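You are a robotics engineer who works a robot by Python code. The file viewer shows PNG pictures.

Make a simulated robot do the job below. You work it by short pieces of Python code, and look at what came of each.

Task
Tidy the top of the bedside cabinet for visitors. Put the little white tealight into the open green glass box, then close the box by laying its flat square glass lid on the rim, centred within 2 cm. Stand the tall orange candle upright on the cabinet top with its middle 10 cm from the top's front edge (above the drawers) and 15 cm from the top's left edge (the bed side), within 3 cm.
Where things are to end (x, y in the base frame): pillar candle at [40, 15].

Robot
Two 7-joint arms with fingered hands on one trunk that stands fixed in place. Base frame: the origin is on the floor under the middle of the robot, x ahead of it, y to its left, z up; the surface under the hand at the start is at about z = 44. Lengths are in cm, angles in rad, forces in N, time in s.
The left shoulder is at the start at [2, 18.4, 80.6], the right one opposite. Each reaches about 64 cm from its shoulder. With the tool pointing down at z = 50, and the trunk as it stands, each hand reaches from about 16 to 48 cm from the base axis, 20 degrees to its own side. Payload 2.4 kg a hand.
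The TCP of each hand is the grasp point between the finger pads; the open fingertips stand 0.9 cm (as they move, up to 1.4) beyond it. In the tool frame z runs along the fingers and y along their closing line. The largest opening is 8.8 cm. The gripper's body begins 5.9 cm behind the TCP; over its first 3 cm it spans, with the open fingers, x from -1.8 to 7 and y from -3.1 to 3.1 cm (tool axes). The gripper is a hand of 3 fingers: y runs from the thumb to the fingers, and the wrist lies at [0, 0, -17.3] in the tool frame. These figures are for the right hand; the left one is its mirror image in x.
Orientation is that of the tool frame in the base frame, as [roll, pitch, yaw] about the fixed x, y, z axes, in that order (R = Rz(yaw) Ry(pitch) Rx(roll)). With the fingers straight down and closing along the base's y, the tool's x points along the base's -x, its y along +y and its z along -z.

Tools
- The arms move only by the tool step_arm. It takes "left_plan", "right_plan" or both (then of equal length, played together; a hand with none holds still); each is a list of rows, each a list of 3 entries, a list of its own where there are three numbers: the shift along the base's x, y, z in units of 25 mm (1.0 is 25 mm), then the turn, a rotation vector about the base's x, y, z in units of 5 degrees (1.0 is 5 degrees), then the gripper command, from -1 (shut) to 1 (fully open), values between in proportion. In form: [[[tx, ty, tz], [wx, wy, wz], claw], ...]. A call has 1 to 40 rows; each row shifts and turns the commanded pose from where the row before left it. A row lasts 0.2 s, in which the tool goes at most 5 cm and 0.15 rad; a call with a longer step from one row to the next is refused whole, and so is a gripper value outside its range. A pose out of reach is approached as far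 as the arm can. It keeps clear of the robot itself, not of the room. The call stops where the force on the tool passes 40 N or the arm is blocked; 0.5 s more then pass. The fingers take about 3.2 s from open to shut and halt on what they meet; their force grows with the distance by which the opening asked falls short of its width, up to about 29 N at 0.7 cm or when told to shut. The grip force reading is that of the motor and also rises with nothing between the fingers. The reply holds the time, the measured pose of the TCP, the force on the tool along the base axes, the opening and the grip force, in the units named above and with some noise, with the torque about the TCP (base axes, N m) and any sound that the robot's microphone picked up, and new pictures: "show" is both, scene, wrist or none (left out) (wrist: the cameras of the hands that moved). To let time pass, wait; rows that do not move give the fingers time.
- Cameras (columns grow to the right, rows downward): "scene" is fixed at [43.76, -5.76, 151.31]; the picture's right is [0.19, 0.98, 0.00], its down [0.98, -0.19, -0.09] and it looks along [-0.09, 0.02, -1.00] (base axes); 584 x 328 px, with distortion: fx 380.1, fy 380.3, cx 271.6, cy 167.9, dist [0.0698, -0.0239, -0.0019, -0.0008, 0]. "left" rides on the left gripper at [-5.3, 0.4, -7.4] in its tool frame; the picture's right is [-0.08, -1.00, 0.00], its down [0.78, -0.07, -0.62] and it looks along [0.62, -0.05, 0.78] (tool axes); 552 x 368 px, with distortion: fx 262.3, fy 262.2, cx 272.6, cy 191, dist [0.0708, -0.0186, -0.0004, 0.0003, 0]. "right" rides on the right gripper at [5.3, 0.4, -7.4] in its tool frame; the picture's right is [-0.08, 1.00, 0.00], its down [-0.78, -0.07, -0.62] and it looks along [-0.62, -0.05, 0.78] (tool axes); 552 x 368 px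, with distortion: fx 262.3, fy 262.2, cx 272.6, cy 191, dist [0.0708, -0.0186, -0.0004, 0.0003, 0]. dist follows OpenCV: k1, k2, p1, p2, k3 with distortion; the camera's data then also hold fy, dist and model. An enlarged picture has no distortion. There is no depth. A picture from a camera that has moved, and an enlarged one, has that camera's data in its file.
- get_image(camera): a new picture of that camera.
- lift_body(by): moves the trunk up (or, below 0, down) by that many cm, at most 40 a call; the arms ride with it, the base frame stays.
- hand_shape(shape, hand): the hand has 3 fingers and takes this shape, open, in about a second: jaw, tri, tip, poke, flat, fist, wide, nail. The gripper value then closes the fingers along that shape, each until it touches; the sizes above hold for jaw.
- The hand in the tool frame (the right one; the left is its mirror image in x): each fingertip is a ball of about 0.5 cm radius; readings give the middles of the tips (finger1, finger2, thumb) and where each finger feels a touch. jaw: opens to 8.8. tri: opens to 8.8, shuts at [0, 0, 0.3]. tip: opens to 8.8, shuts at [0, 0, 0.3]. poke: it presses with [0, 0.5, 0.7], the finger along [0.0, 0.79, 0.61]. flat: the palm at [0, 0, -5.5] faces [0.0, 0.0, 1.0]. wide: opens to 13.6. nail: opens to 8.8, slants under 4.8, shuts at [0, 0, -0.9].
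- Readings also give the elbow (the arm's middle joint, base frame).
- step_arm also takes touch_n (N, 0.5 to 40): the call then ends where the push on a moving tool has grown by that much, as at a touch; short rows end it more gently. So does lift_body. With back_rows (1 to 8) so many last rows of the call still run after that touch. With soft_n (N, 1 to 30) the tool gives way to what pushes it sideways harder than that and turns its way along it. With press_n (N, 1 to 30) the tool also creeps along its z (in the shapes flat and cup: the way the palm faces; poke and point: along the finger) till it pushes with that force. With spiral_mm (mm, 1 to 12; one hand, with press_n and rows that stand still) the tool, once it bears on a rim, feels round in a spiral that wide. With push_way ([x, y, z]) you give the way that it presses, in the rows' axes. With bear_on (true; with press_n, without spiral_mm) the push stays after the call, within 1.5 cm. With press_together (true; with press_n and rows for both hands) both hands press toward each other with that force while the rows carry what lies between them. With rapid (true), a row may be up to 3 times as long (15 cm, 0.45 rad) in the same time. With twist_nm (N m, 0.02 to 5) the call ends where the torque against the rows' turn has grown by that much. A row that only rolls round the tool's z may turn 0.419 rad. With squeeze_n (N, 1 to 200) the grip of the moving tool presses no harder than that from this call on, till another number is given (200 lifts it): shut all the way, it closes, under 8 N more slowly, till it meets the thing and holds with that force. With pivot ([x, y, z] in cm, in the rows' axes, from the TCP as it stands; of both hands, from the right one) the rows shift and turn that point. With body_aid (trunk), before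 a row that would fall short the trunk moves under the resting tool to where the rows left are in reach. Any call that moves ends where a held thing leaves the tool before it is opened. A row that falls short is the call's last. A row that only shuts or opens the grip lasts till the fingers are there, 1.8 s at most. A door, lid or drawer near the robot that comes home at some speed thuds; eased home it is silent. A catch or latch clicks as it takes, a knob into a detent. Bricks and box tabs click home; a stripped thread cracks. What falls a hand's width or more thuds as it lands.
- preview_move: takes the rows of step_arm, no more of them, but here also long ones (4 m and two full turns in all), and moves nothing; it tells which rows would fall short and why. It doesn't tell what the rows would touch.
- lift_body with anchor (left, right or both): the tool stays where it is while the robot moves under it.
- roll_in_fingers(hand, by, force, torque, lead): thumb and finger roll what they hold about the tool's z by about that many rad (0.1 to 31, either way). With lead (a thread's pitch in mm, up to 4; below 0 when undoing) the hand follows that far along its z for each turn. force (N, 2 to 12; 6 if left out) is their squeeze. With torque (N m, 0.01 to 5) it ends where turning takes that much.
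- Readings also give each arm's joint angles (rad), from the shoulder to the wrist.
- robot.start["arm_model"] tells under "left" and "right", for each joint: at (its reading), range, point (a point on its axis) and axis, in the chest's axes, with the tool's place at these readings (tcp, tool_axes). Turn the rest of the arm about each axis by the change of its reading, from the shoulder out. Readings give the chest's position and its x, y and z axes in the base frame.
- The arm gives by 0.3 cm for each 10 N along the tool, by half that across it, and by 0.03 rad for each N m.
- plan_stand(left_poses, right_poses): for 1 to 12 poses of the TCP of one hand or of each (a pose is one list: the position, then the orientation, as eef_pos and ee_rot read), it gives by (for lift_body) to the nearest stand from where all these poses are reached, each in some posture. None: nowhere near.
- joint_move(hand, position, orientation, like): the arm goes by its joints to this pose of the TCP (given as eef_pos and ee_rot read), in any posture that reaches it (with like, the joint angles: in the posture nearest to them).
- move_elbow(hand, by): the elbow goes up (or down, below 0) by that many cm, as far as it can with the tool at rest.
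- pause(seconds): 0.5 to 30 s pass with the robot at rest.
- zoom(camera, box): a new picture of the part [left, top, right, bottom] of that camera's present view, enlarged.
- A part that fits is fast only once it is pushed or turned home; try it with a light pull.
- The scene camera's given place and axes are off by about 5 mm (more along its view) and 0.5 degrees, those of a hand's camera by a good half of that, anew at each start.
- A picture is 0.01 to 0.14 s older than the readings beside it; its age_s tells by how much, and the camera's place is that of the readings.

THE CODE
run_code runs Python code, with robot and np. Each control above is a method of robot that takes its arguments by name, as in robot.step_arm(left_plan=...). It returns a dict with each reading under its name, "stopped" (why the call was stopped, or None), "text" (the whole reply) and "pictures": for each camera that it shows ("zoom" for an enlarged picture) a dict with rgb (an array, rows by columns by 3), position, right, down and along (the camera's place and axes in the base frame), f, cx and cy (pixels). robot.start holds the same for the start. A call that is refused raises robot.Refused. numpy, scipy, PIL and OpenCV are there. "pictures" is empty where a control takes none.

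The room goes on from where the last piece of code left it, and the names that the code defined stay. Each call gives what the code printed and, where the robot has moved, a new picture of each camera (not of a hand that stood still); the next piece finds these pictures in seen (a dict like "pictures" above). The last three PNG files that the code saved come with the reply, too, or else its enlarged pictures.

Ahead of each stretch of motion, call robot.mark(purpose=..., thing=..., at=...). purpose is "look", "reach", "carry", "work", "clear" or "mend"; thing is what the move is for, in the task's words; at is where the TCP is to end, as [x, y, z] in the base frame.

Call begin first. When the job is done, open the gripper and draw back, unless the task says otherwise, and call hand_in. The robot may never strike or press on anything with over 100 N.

Request:
begin()

```text
The code runs in /workdir/runs/start0.
clock: 0.0
left_eef_pos: [31.54, 17.6, 76.81]
left_ee_rot: [-3.14, 0.0, -3.141]
left_wrist_force: [0.1, 0.0, -0.4]
left_torque: [-0.01, 0.02, 0.02]
left_width: 8.81
left_finger_force: 0.0
left_shape: jaw
left_fingertips: [[-0.74, 4.91, 0.28], [0.8, 4.91, 0.24], [-0.04, -5.02, 0.34]]
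left_joint angles: [2.859, -0.166, -0.108, 1.81, 0.216, -1.072, 1.408]
left_elbow: [11.12, 14.74, 102.57]
right_eef_pos: [31.5, -8.7, 77.02]
right_ee_rot: [3.141, -0.001, 3.141]
right_wrist_force: [0.5, 0.2, 1.3]
right_torque: [-0.01, -0.01, 0.01]
right_width: 8.78
right_finger_force: 0.0
right_shape: jaw
right_fingertips: [[0.82, 4.94, 0.36], [-0.89, 4.92, 0.4], [-0.1, -5.04, 0.32]]
right_joint angles: [2.71, 0.152, 0.569, 1.73, -0.384, -1.14, -0.922]
right_elbow: [14.01, -20.57, 101.38]
trunk travel left (down, up): [-1.9, 81.1]
chest position: [0.04, -0.01, 80.61]
chest axes: [[1.0, 0.0, -0.0002], [0.0, 1.0, 0.0], [0.0002, 0.0, 1.0]]
at 0 s; pictures: scene, right, left
```

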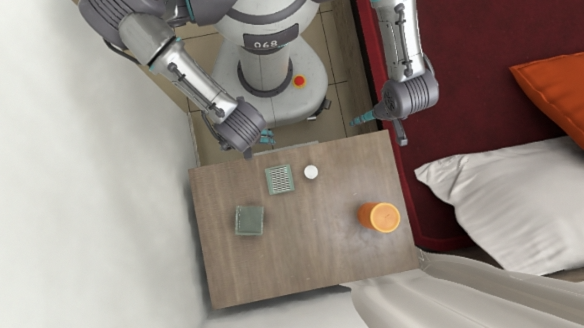

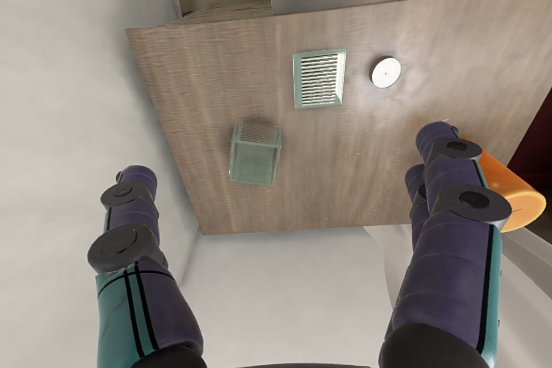

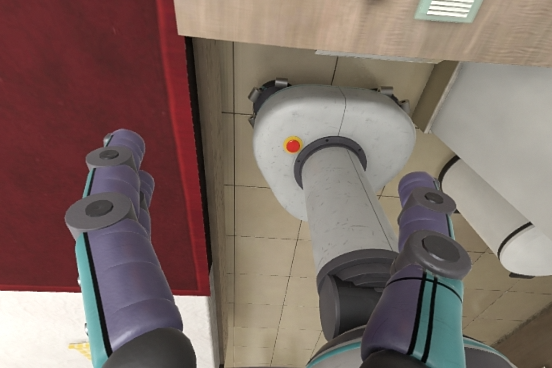

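```python
import json
from PIL import Image
s=robot.start
print(s.keys())
print(s['arm_model'])
for k,p in s['pictures'].items():
    print(k,{a:b for a,b in p.items() if a!='rgb'})
z1=robot.zoom(camera='scene',box=[220,145,330,245])
z2=robot.zoom(camera='scene',box=[335,180,425,250])
z3=robot.zoom(camera='right',box=[210,30,420,200])
for z in (z1,z2,z3):
    print({a:(b if a!='rgb' else b.shape) for a,b in z['pictures']['zoom'].items()})
```

```text
dict_keys(['stopped', 'text', 'clock', 'left_eef_pos', 'left_ee_rot', 'left_wrist_force', 'left_torque', 'left_width', 'left_finger_force', 'left_shape', 'left_fingertips', 'left_joint angles', 'left_elbow', 'right_eef_pos', 'right_ee_rot', 'right_wrist_force', 'right_torque', 'right_width', 'right_finger_force', 'right_shape', 'right_fingertips', 'right_joint angles', 'right_elbow', 'trunk travel left (down, up)', 'chest position', 'chest axes', 'pictures', 'arm_model'])
{'left': {'at': [2.85815, -0.16633, -0.10804, 1.81043, 0.2159, -1.07233, 1.40778], 'range': [[-1.15192, 2.96706], [-0.40143, 2.56563], [-2.56563, 2.56563], [0.03491, 2.51327], [-2.86234, 2.86234], [-2.00713, 2.00713], [-3.00197, 3.00197]], 'point': [[1.98, 12.32, 0.02], [1.98, 18.43, 0.02], [3.96, 17.24, 6.82], [11.09, 14.75, 21.99], [18.51, 15.4, 20.86], [31.53, 17.54, 13.68], [31.53, 17.54, 8.18]], 'axis': [[0.0, -1.0, 0.0], [-0.9601, 0.0, 0.2795], [-0.2756, 0.1656, -0.9469], [-0.0574, 0.9805, 0.1882], [-0.8667, -0.1425, 0.478], [0.1622, -0.9868, 0.0], [-0.0002, 0.0, 1.0]], 'slides': [False, False, False, False, False, False, False], 'tcp': [31.53, 17.54, -3.62], 'tool_axes': [[-1.0, 0.0, -0.0002], [0.0, 1.0, 0.0], [0.0002, 0.0, -1.0]]}, 'right': {'at': [2.7105, 0.15219, 0.56845, 1.72997, -0.38485, -1.14057, -0.92188], 'range': [[-1.15192, 2.96706], [-0.40143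, 2.56563], [-2.56563, 2.56563], [0.03491, 2.51327], [-2.86234, 2.86234], [-2.00713, 2.00713], [-3.00197, 3.00197]], 'point': [[1.98, -12.32, 0.02], [1.98, -18.43, 0.02], [4.94, -19.52, 6.47], [13.95, -20.66, 20.78], [20.47, -16.95, 20.04], [31.34, -8.7, 13.78], [31.35, -8.7, 8.28]], 'axis': [[0.0, -1.0, 0.0], [0.9086, 0.0, -0.4177], [0.4129, -0.1516, 0.8981], [-0.4358, 0.833, 0.341], [0.7242, 0.5494, -0.4167], [0.6045, -0.7966, 0.0003], [0.0006, 0.0001, -1.0]], 'slides': [False, False, False, False, False, False, False], 'tcp': [31.35, -8.7, -3.52], 'tool_axes': [[-1.0, -0.0003, -0.0006], [-0.0003, 1.0, 0.0001], [0.0006, 0.0001, -1.0]]}}
scene {'position': array([ 43.76,  -5.76, 151.31]), 'right': array([0.1878, 0.9822, 0.    ]), 'down': array([ 0.9781, -0.187 , -0.091 ]), 'along': array([-0.0894,  0.0171, -0.9959]), 'f': 380.1, 'cx': 271.6, 'cy': 167.9, 'fy': 380.3, 'dist': array([ 0.0698, -0.0239, -0.0019, -0.0008,  0.    ]), 'model': 'radial', 'age_s': 0.035}
right {'position': array([26.06, -8.15, 84.42]), 'right': array([ 8.380e-02,  9.965e-01, -6.000e-04]), 'down': array([ 0.7802, -0.0653,  0.622 ]), 'along': array([ 0.6198, -0.0526, -0.7829]), 'f': 262.3, 'cx': 272.6, 'cy': 191.0, 'fy': 262.2, 'dist': array([ 0.0708, -0.0186, -0.0004,  0.0003,  0.    ]), 'model': 'radial', 'age_s': 0.05}
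left {'position': array([36.84, 18.04, 84.33]), 'right': array([ 8.520e-02, -9.964e-01, -5.000e-04]), 'down': array([-0.7796, -0.067 ,  0.6226]), 'along': array([-0.6203, -0.0527, -0.7825]), 'f': 262.3, 'cx': 272.6, 'cy': 191.0, 'fy': 262.2, 'dist': array([ 0.0708, -0.0186, -0.0004,  0.0003,  0.    ]), 'model': 'radial', 'age_s': 0.017}
{'position': array([ 43.76,  -5.76, 151.31]), 'right': array([0.1878, 0.9822, 0.    ]), 'down': array([ 0.9781, -0.187 , -0.091 ]), 'along': array([-0.0894,  0.0171, -0.9959]), 'f': 1246.1, 'cx': 280.7, 'cy': 75.0, 'age_s': 0.035, 'rgb': (327, 584, 3)}
{'position': array([ 43.76,  -5.76, 151.31]), 'right': array([0.1878, 0.9822, 0.    ]), 'down': array([ 0.9781, -0.187 , -0.091 ]), 'along': array([-0.0894,  0.0171, -0.9959]), 'f': 1786.1, 'cx': -213.6, 'cy': -57.1, 'age_s': 0.035, 'rgb': (327, 584, 3)}
{'position': array([26.06, -8.15, 84.42]), 'right': array([ 8.380e-02,  9.965e-01, -6.000e-04]), 'down': array([ 0.7802, -0.0653,  0.622 ]), 'along': array([ 0.6198, -0.0526, -0.7829]), 'f': 587.9, 'cx': 183.9, 'cy': 352.0, 'age_s': 0.05, 'rgb': (372, 552, 3)}
at 0 s; pictures: 002_zoom.png, 003_zoom.png, 004_zoom.png
```

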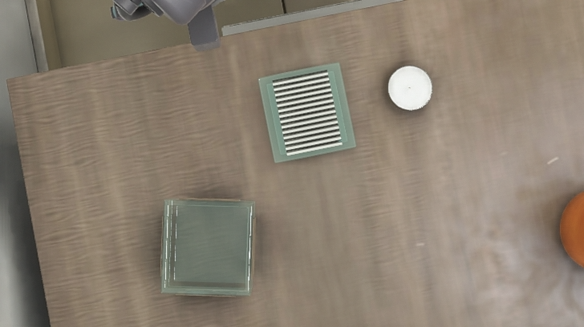

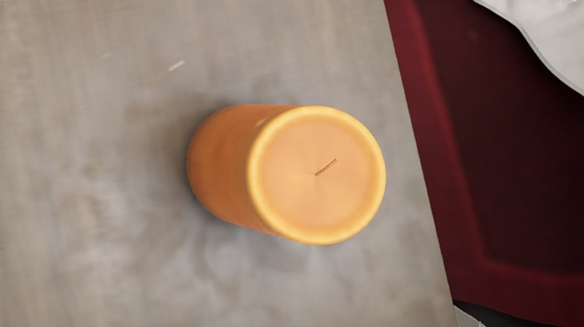

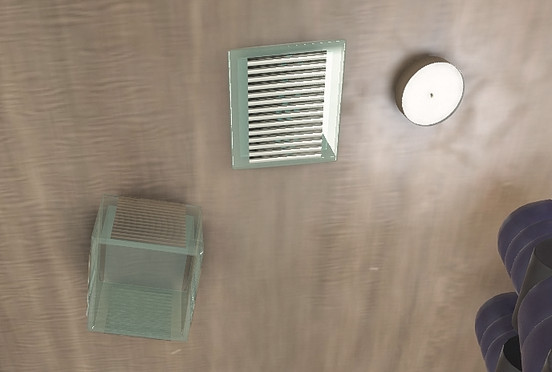

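```python
import cv2
def Z(cam,box,name=None,scale=2):
    p=robot.zoom(camera=cam,box=box)['pictures']['zoom']
    if name:
        im=Image.fromarray(p['rgb']); im=im.resize((im.width*scale,im.height*scale),Image.LANCZOS); im.save(name)
    return p
def ray(p,u,v):
    if 'dist' in p and p.get('dist') is not None:
        K=np.array([[p['f'],0,p['cx']],[0,p.get('fy',p['f']),p['cy']],[0,0,1]])
        x,y=cv2.undistortPoints(np.array([[[u,v]]],float),K,np.array(p['dist']))[0,0]
    else:
        x=(u-p['cx'])/p['f'];y=(v-p['cy'])/p['f']
    d=x*np.array(p['right'])+y*np.array(p['down'])+np.array(p['along'])
    return np.array(p['position'],float),d/np.linalg.norm(d)
def onz(p,u,v,z):
    o,d=ray(p,u,v);return o+d*(z-o[2])/d[2]
def tri(*obs):
    A=np.zeros((3,3));b=np.zeros(3);rs=[]
    for p,u,v in obs:
        o,d=ray(p,u,v);M=np.eye(3)-np.outer(d,d);A+=M;b+=M@o;rs.append((o,M))
    X=np.linalg.solve(A,b)
    return X,[round(float(np.linalg.norm(M@(X-o))),2) for o,M in rs]
def proj(p,X):
    d=np.array(X,float)-p['position'];x=d@p['right']/(d@p['along']);y=d@p['down']/(d@p['along'])
    if 'dist' in p and p.get('dist') is not None:
        k1,k2,p1,p2,k3=p['dist'];r2=x*x+y*y;k=1+k1*r2+k2*r2*r2+k3*r2**3
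        x,y=x*k+2*p1*x*y+p2*(r2+2*x*x),y*k+p1*(r2+2*y*y)+2*p2*x*y
    return np.array([p['cx']+p['f']*x,p['cy']+p.get('fy',p['f'])*y])
np.set_printoptions(precision=2,suppress=True)
sb=Z('scene',[224,196,276,246],'sb.png')
rb=Z('right',[215,110,300,195],'rb.png')
rl=Z('right',[280,38,360,118],'rl.png')
```

```text
at 0 s; pictures: sb.png, rb.png, rl.png
```

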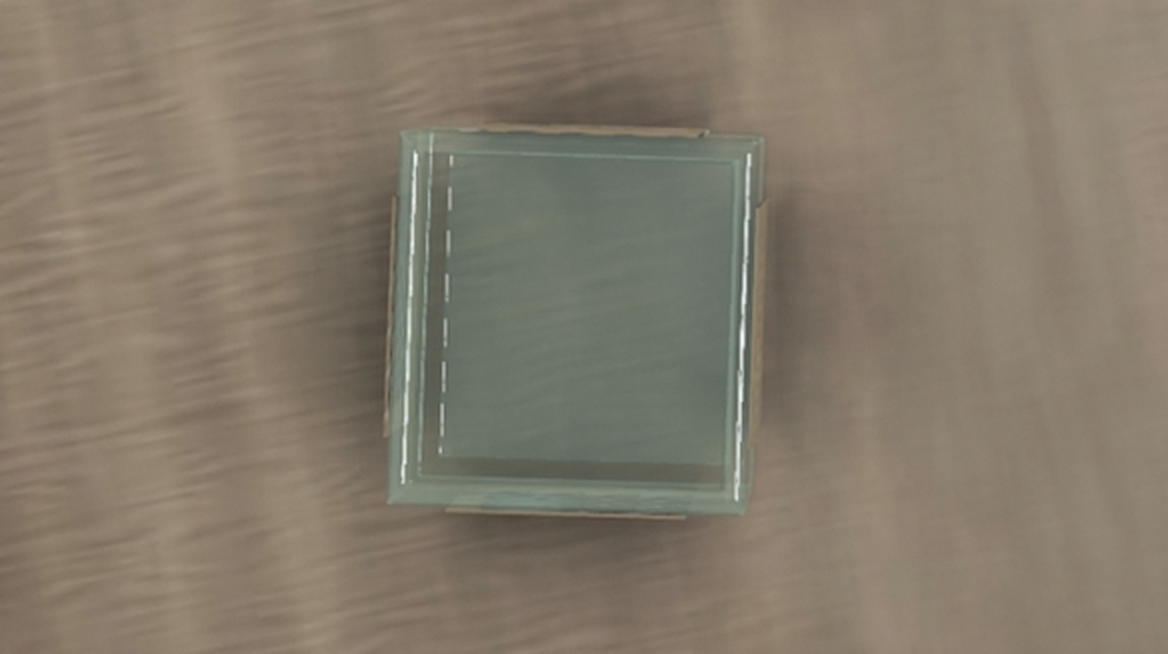

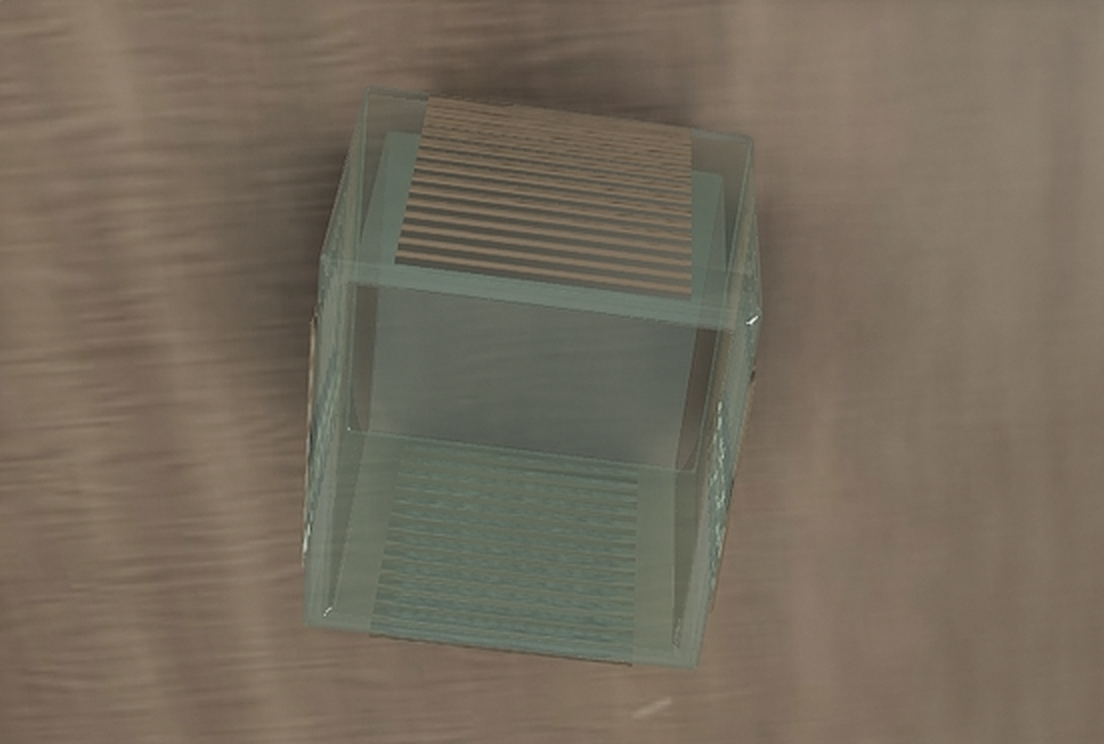

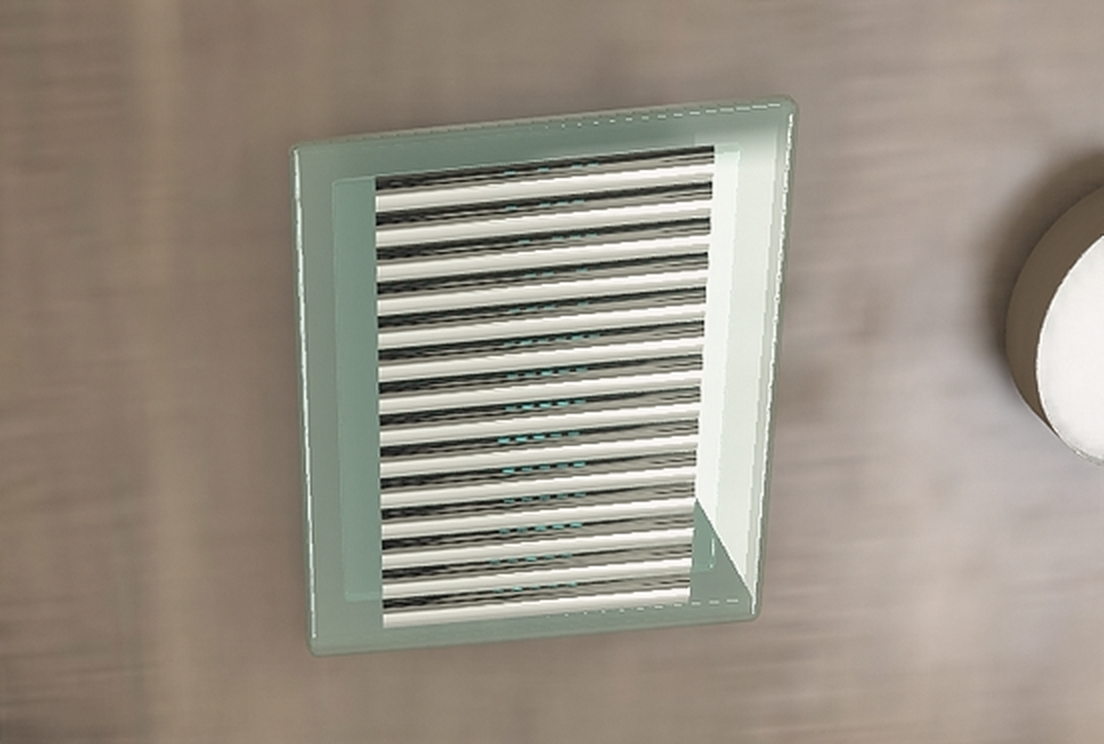

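```python
sl=Z('scene',[258,155,326,200],'sl.png')
rt=Z('right',[355,42,417,102],'rt.png')
ll=Z('left',[405,0,495,45],'ll.png')
```

```text
at 0 s; pictures: sl.png, rt.png, ll.png
```

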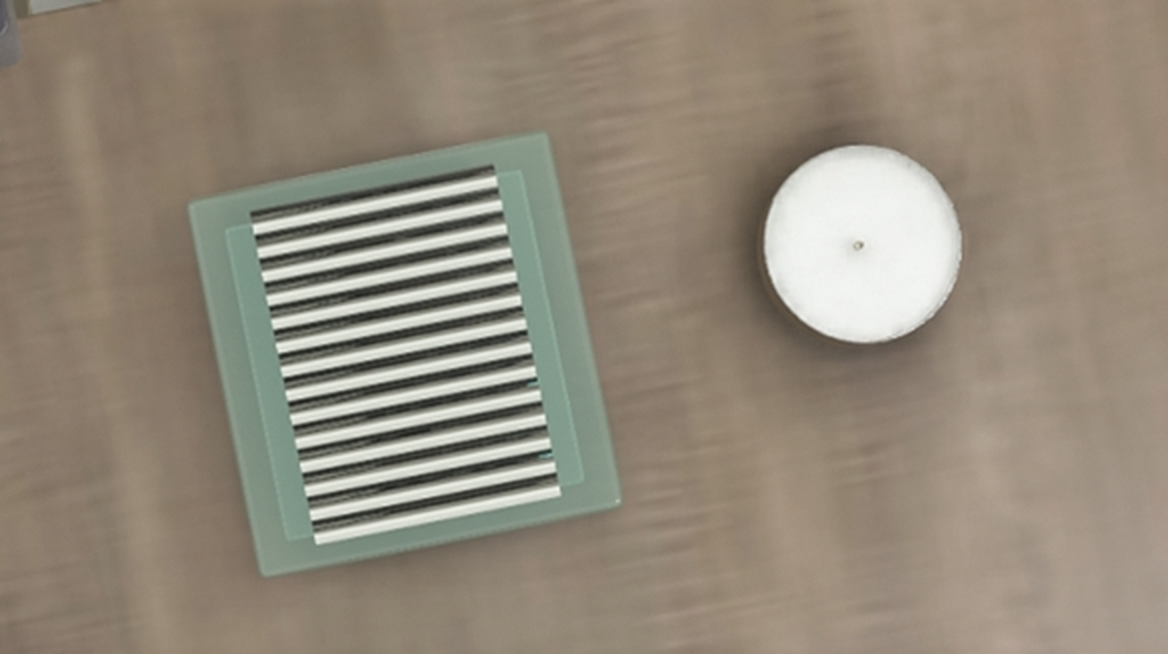

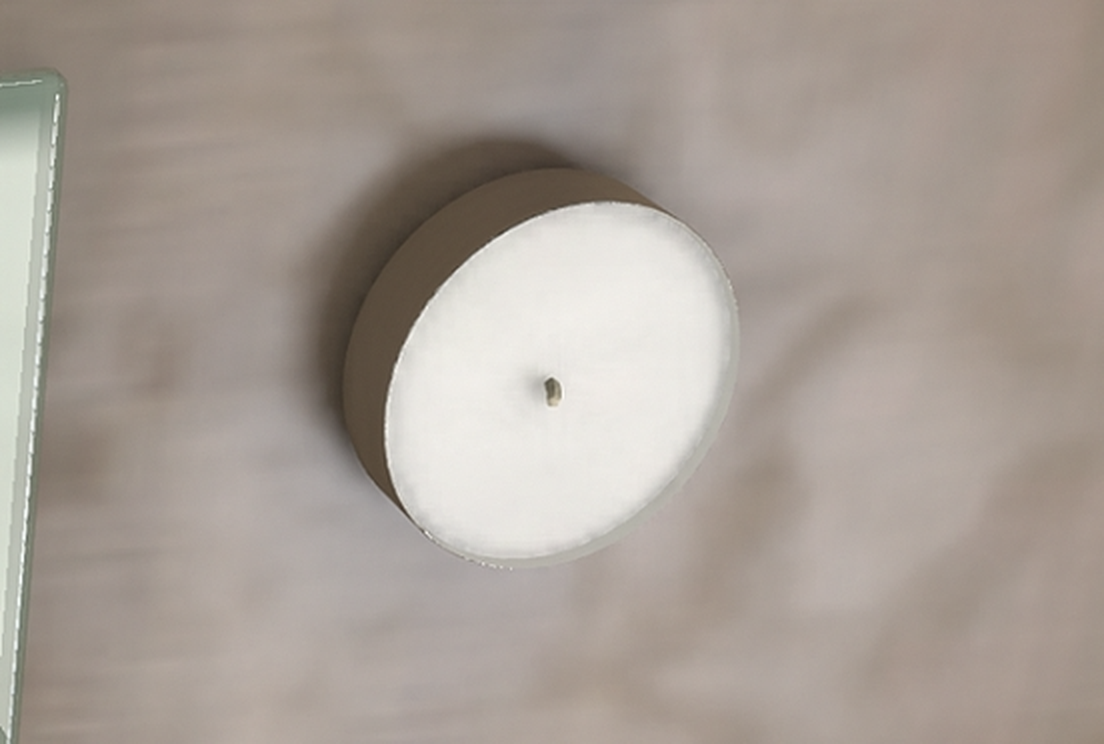

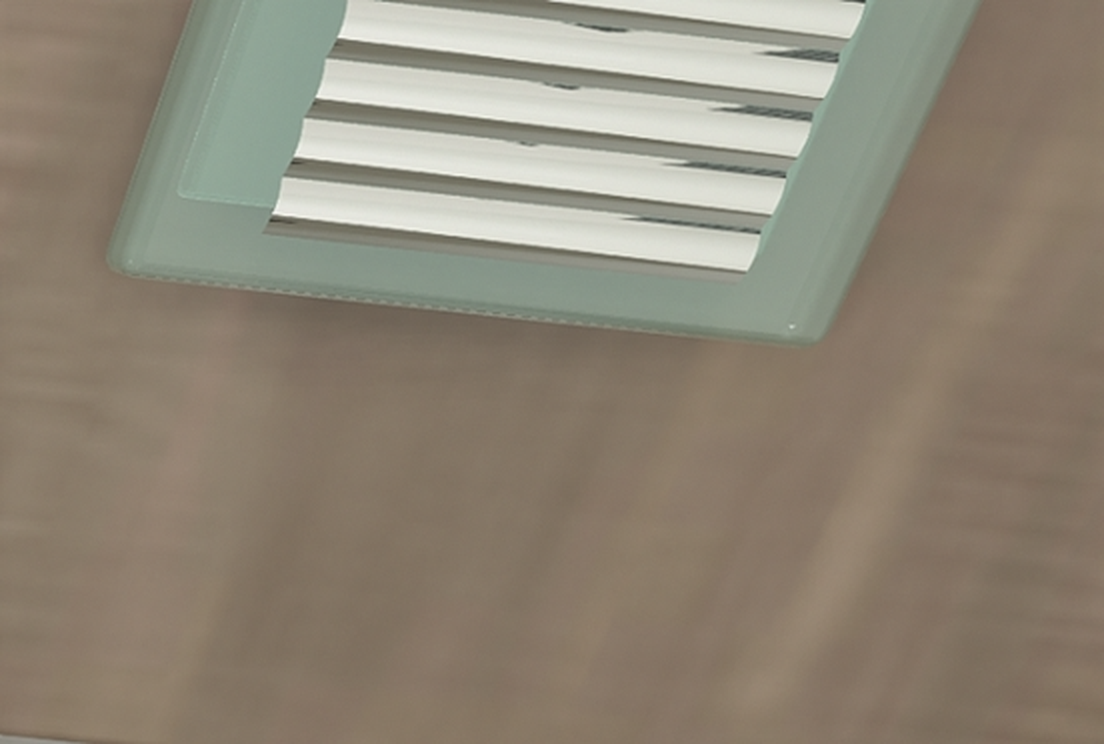

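```python
def h(p,u,v): return (p,(u+0.5)/2-0.5,(v+0.5)/2-0.5)
print('lid')
print(tri(h(sl,189,204),h(rl,291,147),h(ll,815,340)))
print(tri(h(sl,547,131),h(rl,796,101),h(ll,112,268)))
print(tri(h(rl,291,147),h(ll,815,340)))
print(tri(h(rl,796,101),h(ll,112,268)))
print(tri(h(sl,189,204),h(rl,291,147)))
print(tri(h(sl,547,131),h(rl,796,101)))
print(tri(h(sl,622,505),h(rl,757,619)))
print(tri(h(sl,263,577),h(rl,312,656)))
print('stripes')
print(tri(h(sl,250,212),h(rl,375,177),h(ll,745,283)))
print(tri(h(sl,494,165),h(rl,714,145),h(ll,263,232)))
print(tri(h(rl,375,177),h(ll,745,283)))
print(tri(h(rl,714,145),h(ll,263,232)))
print('plug')
print(tri(h(rl,739,143),h(ll,180,196)))
print('tea')
print(tri(h(sl,858,245),h(rt,553,392)))
print('box rim')
for a,b in [((402,129),(322,255)),((765,136),(762,312)),((746,515),(697,668)),((387,503),(303,626))]:
    print(tri(h(sb,*a),h(rb,*b)))
S=s['pictures']['scene'];R=s['pictures']['right'];L=s['pictures']['left']
print('cab')
print(tri((S,188.5,169),(R,126,29)))
print(tri((S,213,309),(R,203,235)))
print(tri((S,387.5,129.5),(L,178,35)))
for u,v in [(188.5,169),(213,309),(387.5,129.5),(420,268)]: print(onz(S,u,v,44))
print('box base',onz(*h(rb,366,87),44),onz(*h(rb,753,136),44))
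```

```text
lid
(array([34.12, -6.08, 45.79]), [0.24, 0.19, 0.08])
(array([34.09,  0.91, 45.72]), [0.23, 0.17, 0.1])
(array([34.06, -6.24, 45.66]), [0.05, 0.05])
(array([34.07,  0.77, 45.61]), [0.04, 0.04])
(array([34.17, -6.02, 44.75]), [0.15, 0.15])
(array([34.13,  1.08, 44.84]), [0.13, 0.13])
(array([41.49,  1.07, 45.13]), [0.15, 0.15])
(array([41.51, -5.97, 45.17]), [0.16, 0.16])
stripes
(array([34.53, -4.96, 46.12]), [0.23, 0.18, 0.09])
(array([34.52, -0.24, 46.02]), [0.26, 0.19, 0.11])
(array([34.48, -5.1 , 46.01]), [0.06, 0.06])
(array([34.48, -0.39, 45.92]), [0.06, 0.06])
plug
(array([34.65,  0.13, 45.09]), [0.05, 0.05])
tea
(array([37.5 ,  6.45, 45.84]), [0.13, 0.13])
box rim
(array([ 42.78, -15.2 ,  51.1 ]), [0.17, 0.17])
(array([44.33, -8.2 , 51.13]), [0.26, 0.26])
(array([51.6 , -9.9 , 50.97]), [0.19, 0.19])
(array([ 49.98, -16.84,  51.13]), [0.19, 0.19])
cab
(array([ 29.99, -26.99,  44.71]), [0.17, 0.17])
(array([ 68.71, -26.94,  44.69]), [0.31, 0.31])
(array([30.35, 28.82, 48.33]), [0.28, 0.28])
[ 30.04 -27.02  44.  ]
[ 68.96 -26.78  44.  ]
[29.58 30.49 44.  ]
[68.78 30.8  44.  ]
box base [ 43.   -15.49  44.  ] [44.56 -8.45 44.  ]
at 0 s; pictures: none, as the robot has not moved
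```

```python
from scipy.spatial.transform import Rotation as Rot
def toolcam(side,p):
    sg=1 if side=='right' else -1
    q=dict(p);r=s if False else None
    return q
def totool(p,pos,rpy):
    Rm=Rot.from_euler('xyz',rpy).as_matrix();q=dict(p)
    q['position']=Rm.T@(p['position']-np.array(pos))
    for k in('right','down','along'):q[k]=Rm.T@p[k]
    return q
def onx(p,u,v,x):
    o,d=ray(p,u,v);return o+d*(x-o[0])/d[0]
Rt=totool(R,s['right_eef_pos'],s['right_ee_rot'])
for t in s['right_fingertips']:print(t,proj(Rt,t))
for n,u,v,x in [('thumb dip',123,195,0.7),('thumb pip',121,245,0.9),('thumb base',160,350,0.5),('f dip',456,148,1.5),('f pip',474,200,1.7),('f base',430,330,1.5)]:
    print(n,onx(Rt,u,v,x))
Image.fromarray(R['rgb']).resize((1104,736),Image.LANCZOS).save('R.png')
a=Z('scene',[340,70,450,150],'lh.png')
a=Z('scene',[195,90,295,165],'rh.png')
def ori(yaw_deg,tilt_deg=0,tdir_deg=0):
    # fingers down, closing line turned by yaw, tips leaning by tilt toward the horizontal direction tdir
    base=Rot.from_matrix(np.diag([-1.,1,-1]))
    t=np.radians(tdir_deg);ax=np.array([np.sin(t),-np.cos(t),0])
    return Rot.from_rotvec(ax*np.radians(tilt_deg))*Rot.from_euler('z',yaw_deg,degrees=True)*base
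for tilt in (0,4,8,12):
    o=ori(32,tilt,7)
    print(tilt,o.apply([0,0,1]),robot.plan_stand(right_poses=[[47.15,-12.55,46]+list(o.as_euler('xyz'))])['text'])
print('tea d',np.linalg.norm(onz(*h(sl,764,245),45.8)-onz(*h(sl,962,245),45.8)),onz(*h(sl,863,244),45.8))
```

```text
[0.82, 4.94, 0.36] [419.38 144.67]
[-0.89, 4.92, 0.4] [405.69 185.67]
[-0.1, -5.04, 0.32] [133.27 187.72]
thumb dip [ 0.7  -4.4  -1.14]
thumb pip [ 0.9  -3.36 -3.31]
thumb base [ 0.5  -1.84 -5.43]
f dip [ 1.5   5.07 -1.1 ]
f pip [ 1.7   4.18 -3.36]
f base [ 1.5   2.37 -5.68]
0 [ 0.  0. -1.] by: None
4 [ 0.07  0.01 -1.  ] by: None
8 [ 0.14  0.02 -0.99] by: None
12 [ 0.21  0.03 -0.98] by: None
tea d 3.7890068865496564 [37.42  6.66 45.8 ]
at 0 s; pictures: scene, R.png, lh.png, rh.png
```

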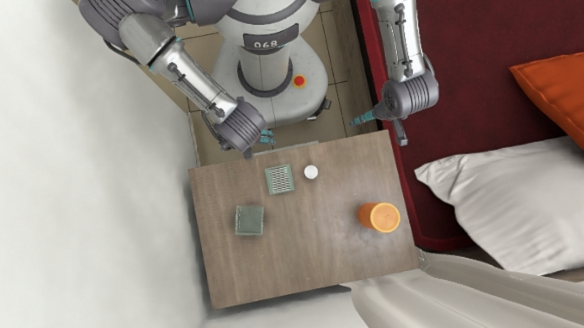

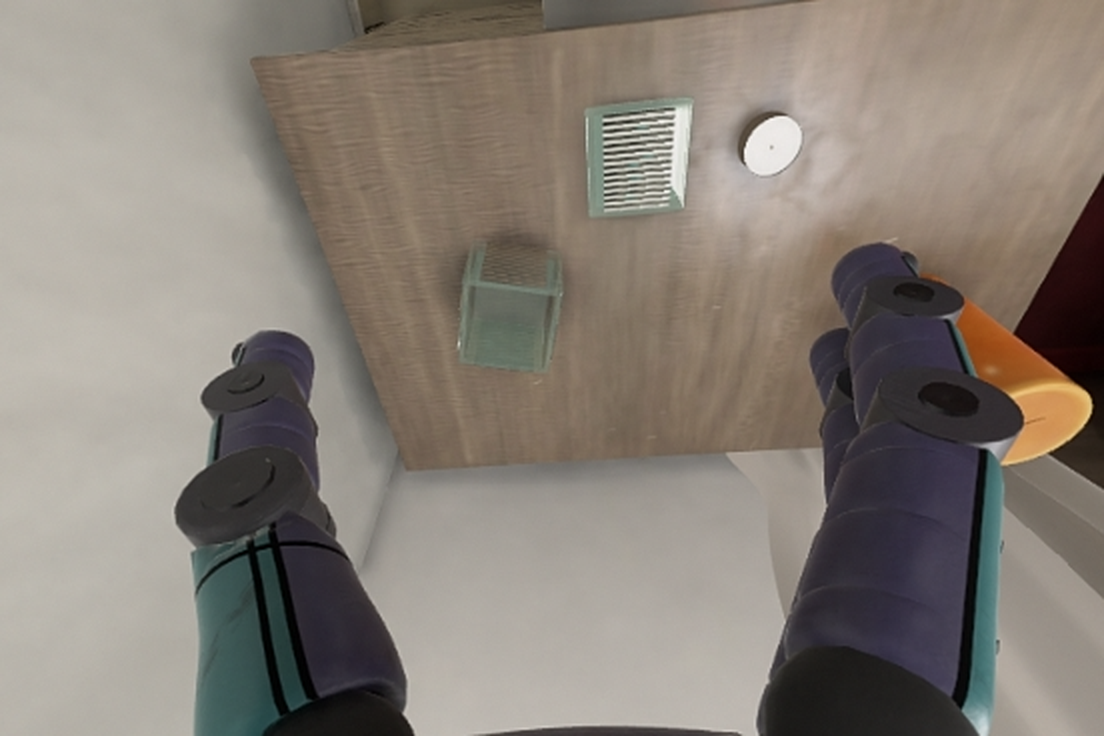

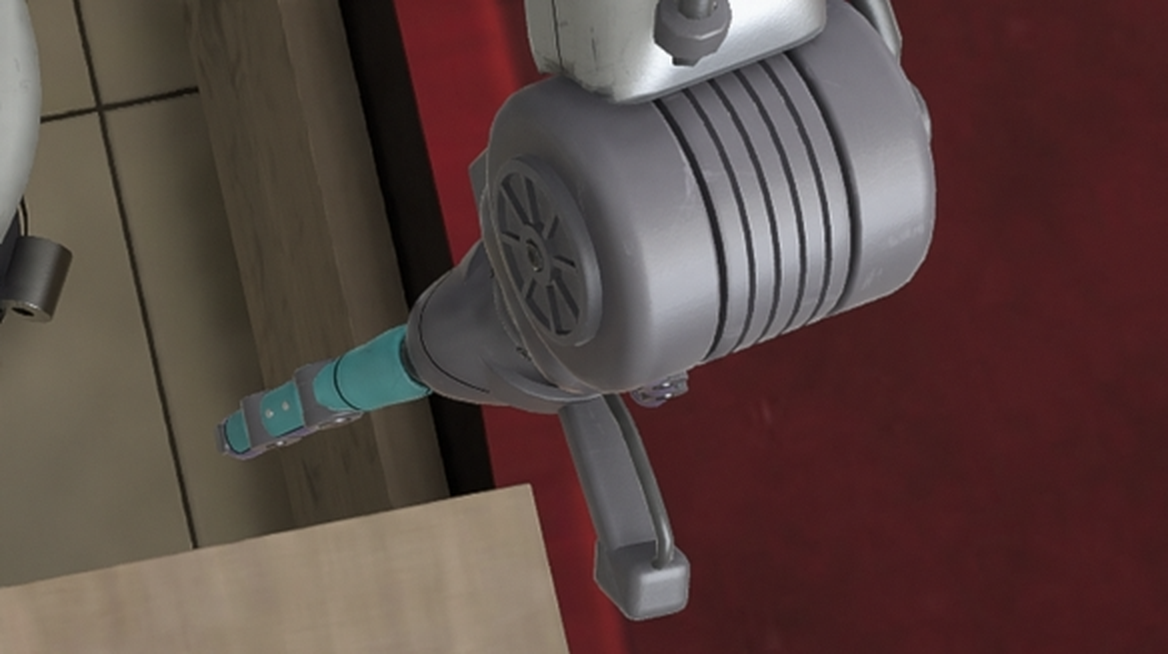

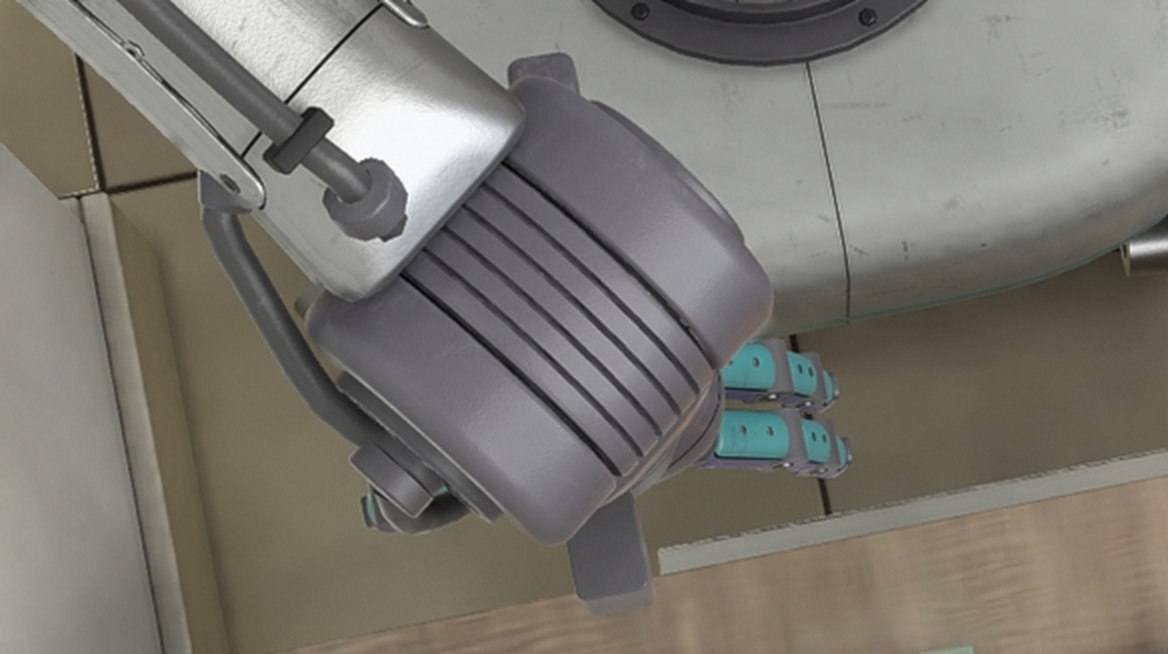

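```python
for z in (46.5,49,52):
  for yaw in (-13,32):
    out=[]
    for tilt in (0,5,10,14,18,22,26):
        o=ori(yaw,tilt,7)
        out.append((tilt,robot.plan_stand(right_poses=[[47.15,-12.55,z]+list(o.as_euler('xyz'))])['by']))
    print(z,yaw,out)
st={'right':(np.array(s['right_eef_pos']),Rot.from_euler('xyz',s['right_ee_rot'])),'left':(np.array(s['left_eef_pos']),Rot.from_euler('xyz',s['left_ee_rot']))}
def rows_from(p0,r0,poses):
    rows=[]
    for p,r,g in poses:
        p=np.array(p,float)
        rows.append([list(map(float,(p-p0)/2.5)),list(map(float,np.degrees((r*r0.inv()).as_rotvec())/5)),float(g)])
        p0,r0=p,r
    return rows
for tilt in (8,12,15,18):
    o=ori(32,tilt,7)
    print(tilt,robot.preview_move(right_plan=rows_from(*st['right'],[([37.5,6.5,55],o,0),([37.5,6.5,46],o,0),([37.5,6.5,56],o,0),([47.15,-12.55,56],o,0),([47.15,-12.55,52],o,0),([47.15,-12.55,49],o,0),([47.15,-12.55,46.5],o,0)]))['text'])
```

```text
46.5 -13 [(0, None), (5, None), (10, None), (14, None), (18, 0.0), (22, 0.0), (26, 0.0)]
46.5 32 [(0, None), (5, None), (10, None), (14, None), (18, 0.0), (22, 0.0), (26, 0.0)]
49 -13 [(0, None), (5, None), (10, None), (14, 0.0), (18, 0.0), (22, 0.0), (26, 0.0)]
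49 32 [(0, None), (5, None), (10, None), (14, 0.0), (18, 0.0), (22, 0.0), (26, 0.0)]
52 -13 [(0, None), (5, None), (10, None), (14, 0.0), (18, 0.0), (22, 0.0), (26, 0.0)]
52 32 [(0, None), (5, None), (10, None), (14, 0.0), (18, 0.0), (22, 0.0), (26, 0.0)]
8 every row is in reach
right fingertips at the last pose, as now bent (base frame): [[43.8, -8.8, 45.7], [45.2, -8.0, 45.9], [49.7, -16.8, 46.5]]
12 every row is in reach
right fingertips at the last pose, as now bent (base frame): [[43.9, -8.8, 45.5], [45.2, -8.0, 45.8], [49.7, -16.8, 46.6]]
15 every row is in reach
right fingertips at the last pose, as now bent (base frame): [[43.9, -8.8, 45.4], [45.2, -8.0, 45.7], [49.7, -16.8, 46.7]]
18 every row is in reach
right fingertips at the last pose, as now bent (base frame): [[44.0, -8.8, 45.2], [45.3, -8.0, 45.7], [49.7, -16.8, 46.9]]
at 0 s; pictures: scene
```

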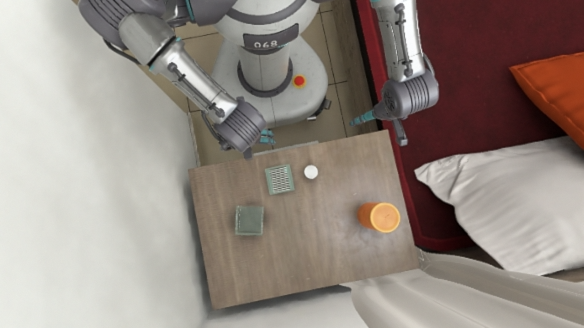

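```python
for yaw,tilt in ((32,0),(32,4),(32,6),(-58,8),(-58,12),(122,10),(-148,10)):
    o=ori(yaw,tilt,7)
    print(yaw,tilt,robot.preview_move(right_plan=rows_from(*st['right'],[([37.5,6.5,55],o,0),([37.5,6.5,46],o,0),([37.5,6.5,56],o,0),([47.15,-12.55,56],o,0),([47.15,-12.55,52],o,0),([47.15,-12.55,49],o,0),([47.15,-12.55,46.5],o,0)]))['text'])
sc=Z('scene',[350,192,410,242],'sc.png')
rc=Z('right',[440,120,552,245],'rc.png')
```

```text
32 0 right hand would fall short: row 5, 6, 7 (row 5: the arm is stretched; short by 1.6 cm and 0.0 rad; no clear posture reaches the last pose from here; it does with the tool turned by [0.279, -0.436, 0.0] rad about the base axes; with body_aid the robot looks for a place from which the rows are in reach)
right fingertips at the last pose, as now bent (base frame): [[43.7, -8.8, 46.1], [45.1, -8.0, 46.1], [49.7, -16.8, 46.2]]
32 4 right hand would fall short: row 7 (row 7: the arm is stretched; short by 2.6 cm and 0.0 rad; no clear posture reaches the last pose from here; it does with the tool turned by [0.279, -0.436, 0.017] rad about the base axes; with body_aid the robot looks for a place from which the rows are in reach)
right fingertips at the last pose, as now bent (base frame): [[43.8, -8.8, 45.9], [45.1, -8.0, 46.0], [49.7, -16.8, 46.3]]
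32 6 right hand would fall short: row 7 (row 7: the arm is stretched; short by 0.9 cm and 0.0 rad; no clear posture reaches the last pose from here; it does with the tool turned by [0.279, -0.436, 0.017] rad about the base axes; with body_aid the robot looks for a place from which the rows are in reach)
right fingertips at the last pose, as now bent (base frame): [[43.8, -8.8, 45.8], [45.1, -8.0, 45.9], [49.7, -16.8, 46.4]]
-58 8 every row is in reach
right fingertips at the last pose, as now bent (base frame): [[50.8, -9.3, 46.7], [51.6, -10.6, 46.8], [42.9, -15.2, 45.6]]
-58 12 every row is in reach
right fingertips at the last pose, as now bent (base frame): [[50.7, -9.3, 46.9], [51.6, -10.6, 47.1], [42.9, -15.2, 45.3]]
122 10 right hand would fall short: row 4, 5, 6, 7 (row 4: joint 7 at its end (1 is at the shoulder); short by 0.4 cm and 0.0 rad; another posture of the arm reaches the last pose; with body_aid the robot looks for a place from which the rows are in reach)
right fingertips at the last pose, as now bent (base frame): [[43.4, -15.8, 45.4], [42.6, -14.5, 45.3], [51.2, -9.9, 47.0]]
-148 10 every row is in reach
right fingertips at the last pose, as now bent (base frame): [[50.3, -16.3, 46.6], [49.0, -17.1, 46.3], [44.5, -8.3, 45.8]]
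at 0 s; pictures: scene, sc.png, rc.png
```

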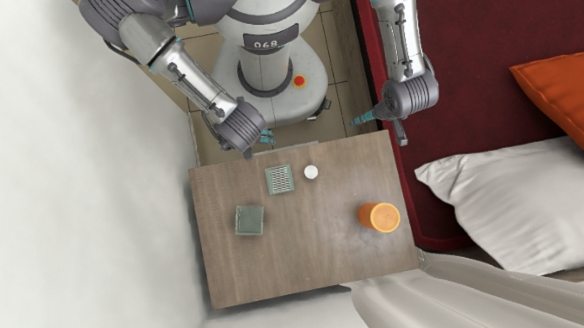

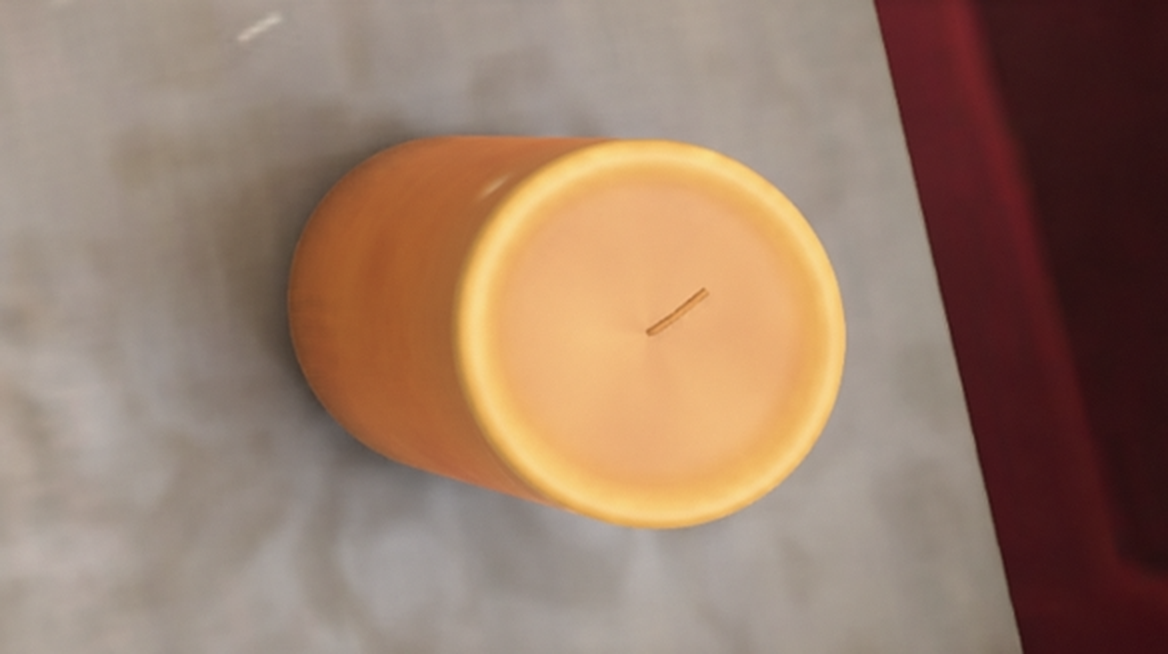

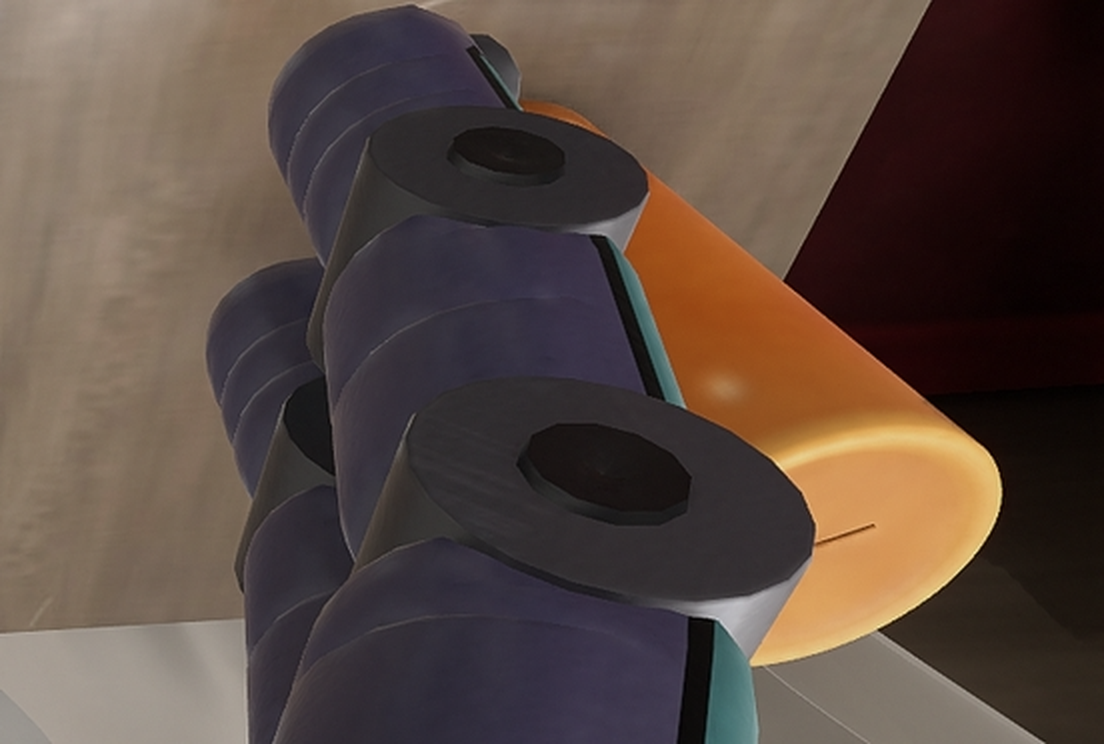

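```python
print('wick',tri(h(sc,706,291),h(rc,874,525)))
for z in (56,57,58,59,60):
    a=onz(*h(sc,453,333),z);b=onz(*h(sc,846,335),z);c=onz(*h(sc,650,333),z)
    print(z,c,np.linalg.norm(a-b))
for z in (44,44.6):print(onz(*h(sc,289,290),z))
print('box inner at rim')
for uv in [(428,152),(742,160),(728,490),(417,477),(402,129),(765,136),(746,515),(387,503)]: print(onz(*h(sb,*uv),51.1))
for uv in [(350,282),(730,330),(676,648),(328,611),(322,255),(762,312),(697,668),(303,626)]: print(onz(*h(rb,*uv),51.1))
print('floor corner',tri(h(sb,441,455),h(rb,349,429)),tri(h(sb,452,157),h(rb,388,132)))
```

```text
wick (array([51.85, 21.45, 58.64]), [0.12, 0.12])
56 [52.58 21.11 56.  ] 7.443672495257848
57 [52.48 20.82 57.  ] 7.365572899252618
58 [52.39 20.54 58.  ] 7.287473303247397
59 [52.3  20.26 59.  ] 7.209373707242174
60 [52.21 19.98 60.  ] 7.131274111236953
[51.35 17.11 44.  ]
[51.31 16.99 44.6 ]
box inner at rim
[ 43.37 -14.61  51.1 ]
[44.7  -8.48 51.1 ]
[51.05 -9.96 51.1 ]
[ 49.64 -15.98  51.1 ]
[ 42.82 -15.04  51.1 ]
[44.32 -7.94 51.1 ]
[51.6 -9.7 51.1]
[ 50.03 -16.65  51.1 ]
[ 43.26 -15.01  51.1 ]
[44.64 -9.   51.1 ]
[ 51.02 -10.43  51.1 ]
[ 49.68 -16.53  51.1 ]
[ 42.75 -15.37  51.1 ]
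[44.35 -8.46 51.1 ]
[ 51.5  -10.09  51.1 ]
[ 49.97 -17.04  51.1 ]
floor corner (array([ 49.54, -16.39,  45.26]), [0.41, 0.41]) (array([ 43.51, -14.86,  44.98]), [0.2, 0.2])
at 0 s; pictures: none, as the robot has not moved
```

```python
from scipy.optimize import minimize,least_squares
def finger_pts(ytip):
    base=np.array([2.2,-6.4]);P=np.array([[4.93,0.33],[4.73,-1.1],[3.77,-3.35],[2.2,-6.4]]);rad=[0.55,0.62,0.72,0.82]
    v=P[0]-base;a0=np.arctan2(v[0],v[1]);a1=np.arcsin((ytip-base[0])/np.linalg.norm(v));d=a1-a0
    M=np.array([[np.cos(d),np.sin(d)],[-np.sin(d),np.cos(d)]])
    Q=(P-base)@M.T+base;out=[]
    for i in range(3):
        for t in np.linspace(0,1,8):out.append(list(Q[i]*(1-t)+Q[i+1]*t)+[rad[i]*(1-t)+rad[i+1]*t])
    return np.array(out)
print(finger_pts(2.35)[[0,8,16,23]])
def hand_pts(ytip):
    f=finger_pts(ytip);o=[]
    for x,sg in((0.8,1),(-0.8,1),(0,-1)):
        o.append(np.c_[np.full(len(f),x),sg*f[:,0],f[:,1],f[:,2]])
    return np.vstack(o)
byaw=-12.7
def clear(xy,z,o,ytip,rim=51.1):
    H=hand_pts(ytip);W=o.apply(H[:,:3])+[xy[0],xy[1],z]
    B=Rot.from_euler('z',-byaw,degrees=True).apply(W)
    d=np.minimum(3.25-abs(B[:,0]),3.12-abs(B[:,1]));up=np.maximum(B[:,2]-rim,0)
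    dd=np.where(up>0,np.hypot(np.maximum(d,0),up),d)
    return (dd-H[:,3]).min()
for z,tilt in((47,7.5),(48,6.5),(49,5.5),(50,5)):
  for yaw,td in((32,7),(-58,7),(-148,7),(-13,7)):
    o=ori(yaw,tilt,td)
    r=minimize(lambda xy:-clear(xy,z,o,2.55),[0.1,0.1],method='Nelder-Mead',options=dict(initial_simplex=[[0,0],[.5,0],[0,.5]]))
    print(z,tilt,yaw,r.x,round(-r.fun,2),round(clear(r.x,z,o,2.35),2))
```

```text
[[ 2.35  0.86  0.55]
 [ 2.67 -0.55  0.62]
 [ 2.58 -2.99  0.72]
 [ 2.2  -6.4   0.82]]
47 7.5 32 [ 0.47 -0.32] 0.16 0.22
47 7.5 -58 [-0.07 -0.2 ] 0.17 0.21
47 7.5 -148 [0.06 0.35] 0.16 0.22
47 7.5 -13 [ 0.42 -0.05] -0.36 -0.26
48 6.5 32 [ 0.45 -0.33] 0.16 0.23
48 6.5 -58 [-0.14 -0.2 ] 0.19 0.25
48 6.5 -148 [-0.03  0.36] 0.16 0.23
48 6.5 -13 [ 0.22 -0.01] -0.35 -0.26
49 5.5 32 [ 0.33 -0.33] 0.18 0.27
49 5.5 -58 [-0.21 -0.2 ] 0.2 0.28
49 5.5 -148 [-0.09  0.35] 0.18 0.27
49 5.5 -13 [ 0.21 -0.03] -0.34 -0.22
50 5 32 [ 0.31 -0.34] 0.2 0.31
50 5 -58 [-0.31 -0.2 ] 0.22 0.32
50 5 -148 [-0.12  0.34] 0.2 0.31
50 5 -13 [ 0.25 -0.04] -0.34 -0.19
at 0 s; pictures: none, as the robot has not moved
```

```python
from scipy.spatial.transform import Slerp
grip={'right':1.0,'left':1.0}
def G(w): return float(np.clip(w/4.4-1,-1,1))
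def brief(r,side):
    print('stopped:',r['stopped'],'t',r['clock'])
    for k in ('eef_pos','ee_rot','wrist_force','torque','width','finger_force','fingertips','joint angles'):
        print(' ',k,r.get(side+'_'+k))
    for k in r:
        if k not in s and k!='pictures':print(' ',k,r[k])
    print('  chest',r['chest position'])
def bez(P,t):
    P=[np.array(p,float) for p in P]
    while len(P)>1:P=[a*(1-t)+b*t for a,b in zip(P[:-1],P[1:])]
    return P[0]
def path(side,ctrl,o=None,g=None,n=10,rot_span=(0,1),g_span=(0,1),ease=True,start=None,g0=None):
    p0,r0=start or st[side];o=r0 if o is None else o;g0=grip[side] if g0 is None else g0;g=g0 if g is None else g
    ts=np.linspace(0,1,400);C=np.array([bez([p0]+list(ctrl),t) for t in ts]);Ls=np.r_[0,np.cumsum(np.linalg.norm(np.diff(C,axis=0),axis=1))]+ts*1e-9
    sl_=Slerp([0,1],Rot.concatenate([r0,o]));out=[]
    for i in range(1,n+1):
        u=i/n;e=(0.5-0.5*np.cos(np.pi*u))*0.8+0.2*u if ease else u
        p=np.array([np.interp(e*Ls[-1],Ls,C[:,k]) for k in range(3)])
        fr=np.clip((e-rot_span[0])/(rot_span[1]-rot_span[0]),0,1);fg=np.clip((u-g_span[0])/(g_span[1]-g_span[0]),0,1)
        out.append((p,sl_(fr),g0+(g-g0)*fg))
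    return out
log=[]
def run(side,poses,**kw):
    rows=rows_from(*st[side],poses)
    r=robot.step_arm(**{side+'_plan':rows},**kw)
    if r['stopped'] or 'press_n' in kw or 'soft_n' in kw:
        st[side]=(np.array(r[side+'_eef_pos']),Rot.from_euler('xyz',r[side+'_ee_rot']))
    else: st[side]=(poses[-1][0],poses[-1][1])
    grip[side]=poses[-1][2];log.append(r);brief(r,side);print('  aim',poses[-1][0],np.round(poses[-1][1].as_euler('xyz'),3).tolist())
    return r
oT=ori(32.3,8,32.3)
P=path('right',[[36,4,66],[37.4,6.2,52]],oT,G(5.8),n=12)
print(robot.preview_move(right_plan=rows_from(*st['right'],P))['text'])
robot.mark(purpose='reach',thing='tealight',at=[37.4,6.2,46])
r=run('right',P)
```

```text
every row is in reach
right fingertips at the last pose, as now bent (base frame): [[34.0, 9.9, 51.5], [35.4, 10.8, 51.7], [40.0, 2.0, 51.7]]
stopped: None t 2.9
  eef_pos [37.51, 6.28, 51.88]
  ee_rot [-3.138, 0.137, -2.576]
  wrist_force [-0.2, -0.1, -0.1]
  torque [0.01, 0.01, 0.01]
  width 3.62
  finger_force 0.0
  fingertips [[0.79, 2.36, 0.31], [-0.81, 2.34, 0.44], [0.11, -2.15, 0.21]]
  joint angles [1.721, -0.314, 0.653, 1.061, -0.92, -0.756, -1.049]
  right joints allow a turn about the tool's z of [4.189, -2.094]
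  chest [0.04, -0.0, 80.62]
  aim [37.4  6.2 52. ] [-3.142, 0.14, -2.578]
at 3 s; pictures: scene, right
```

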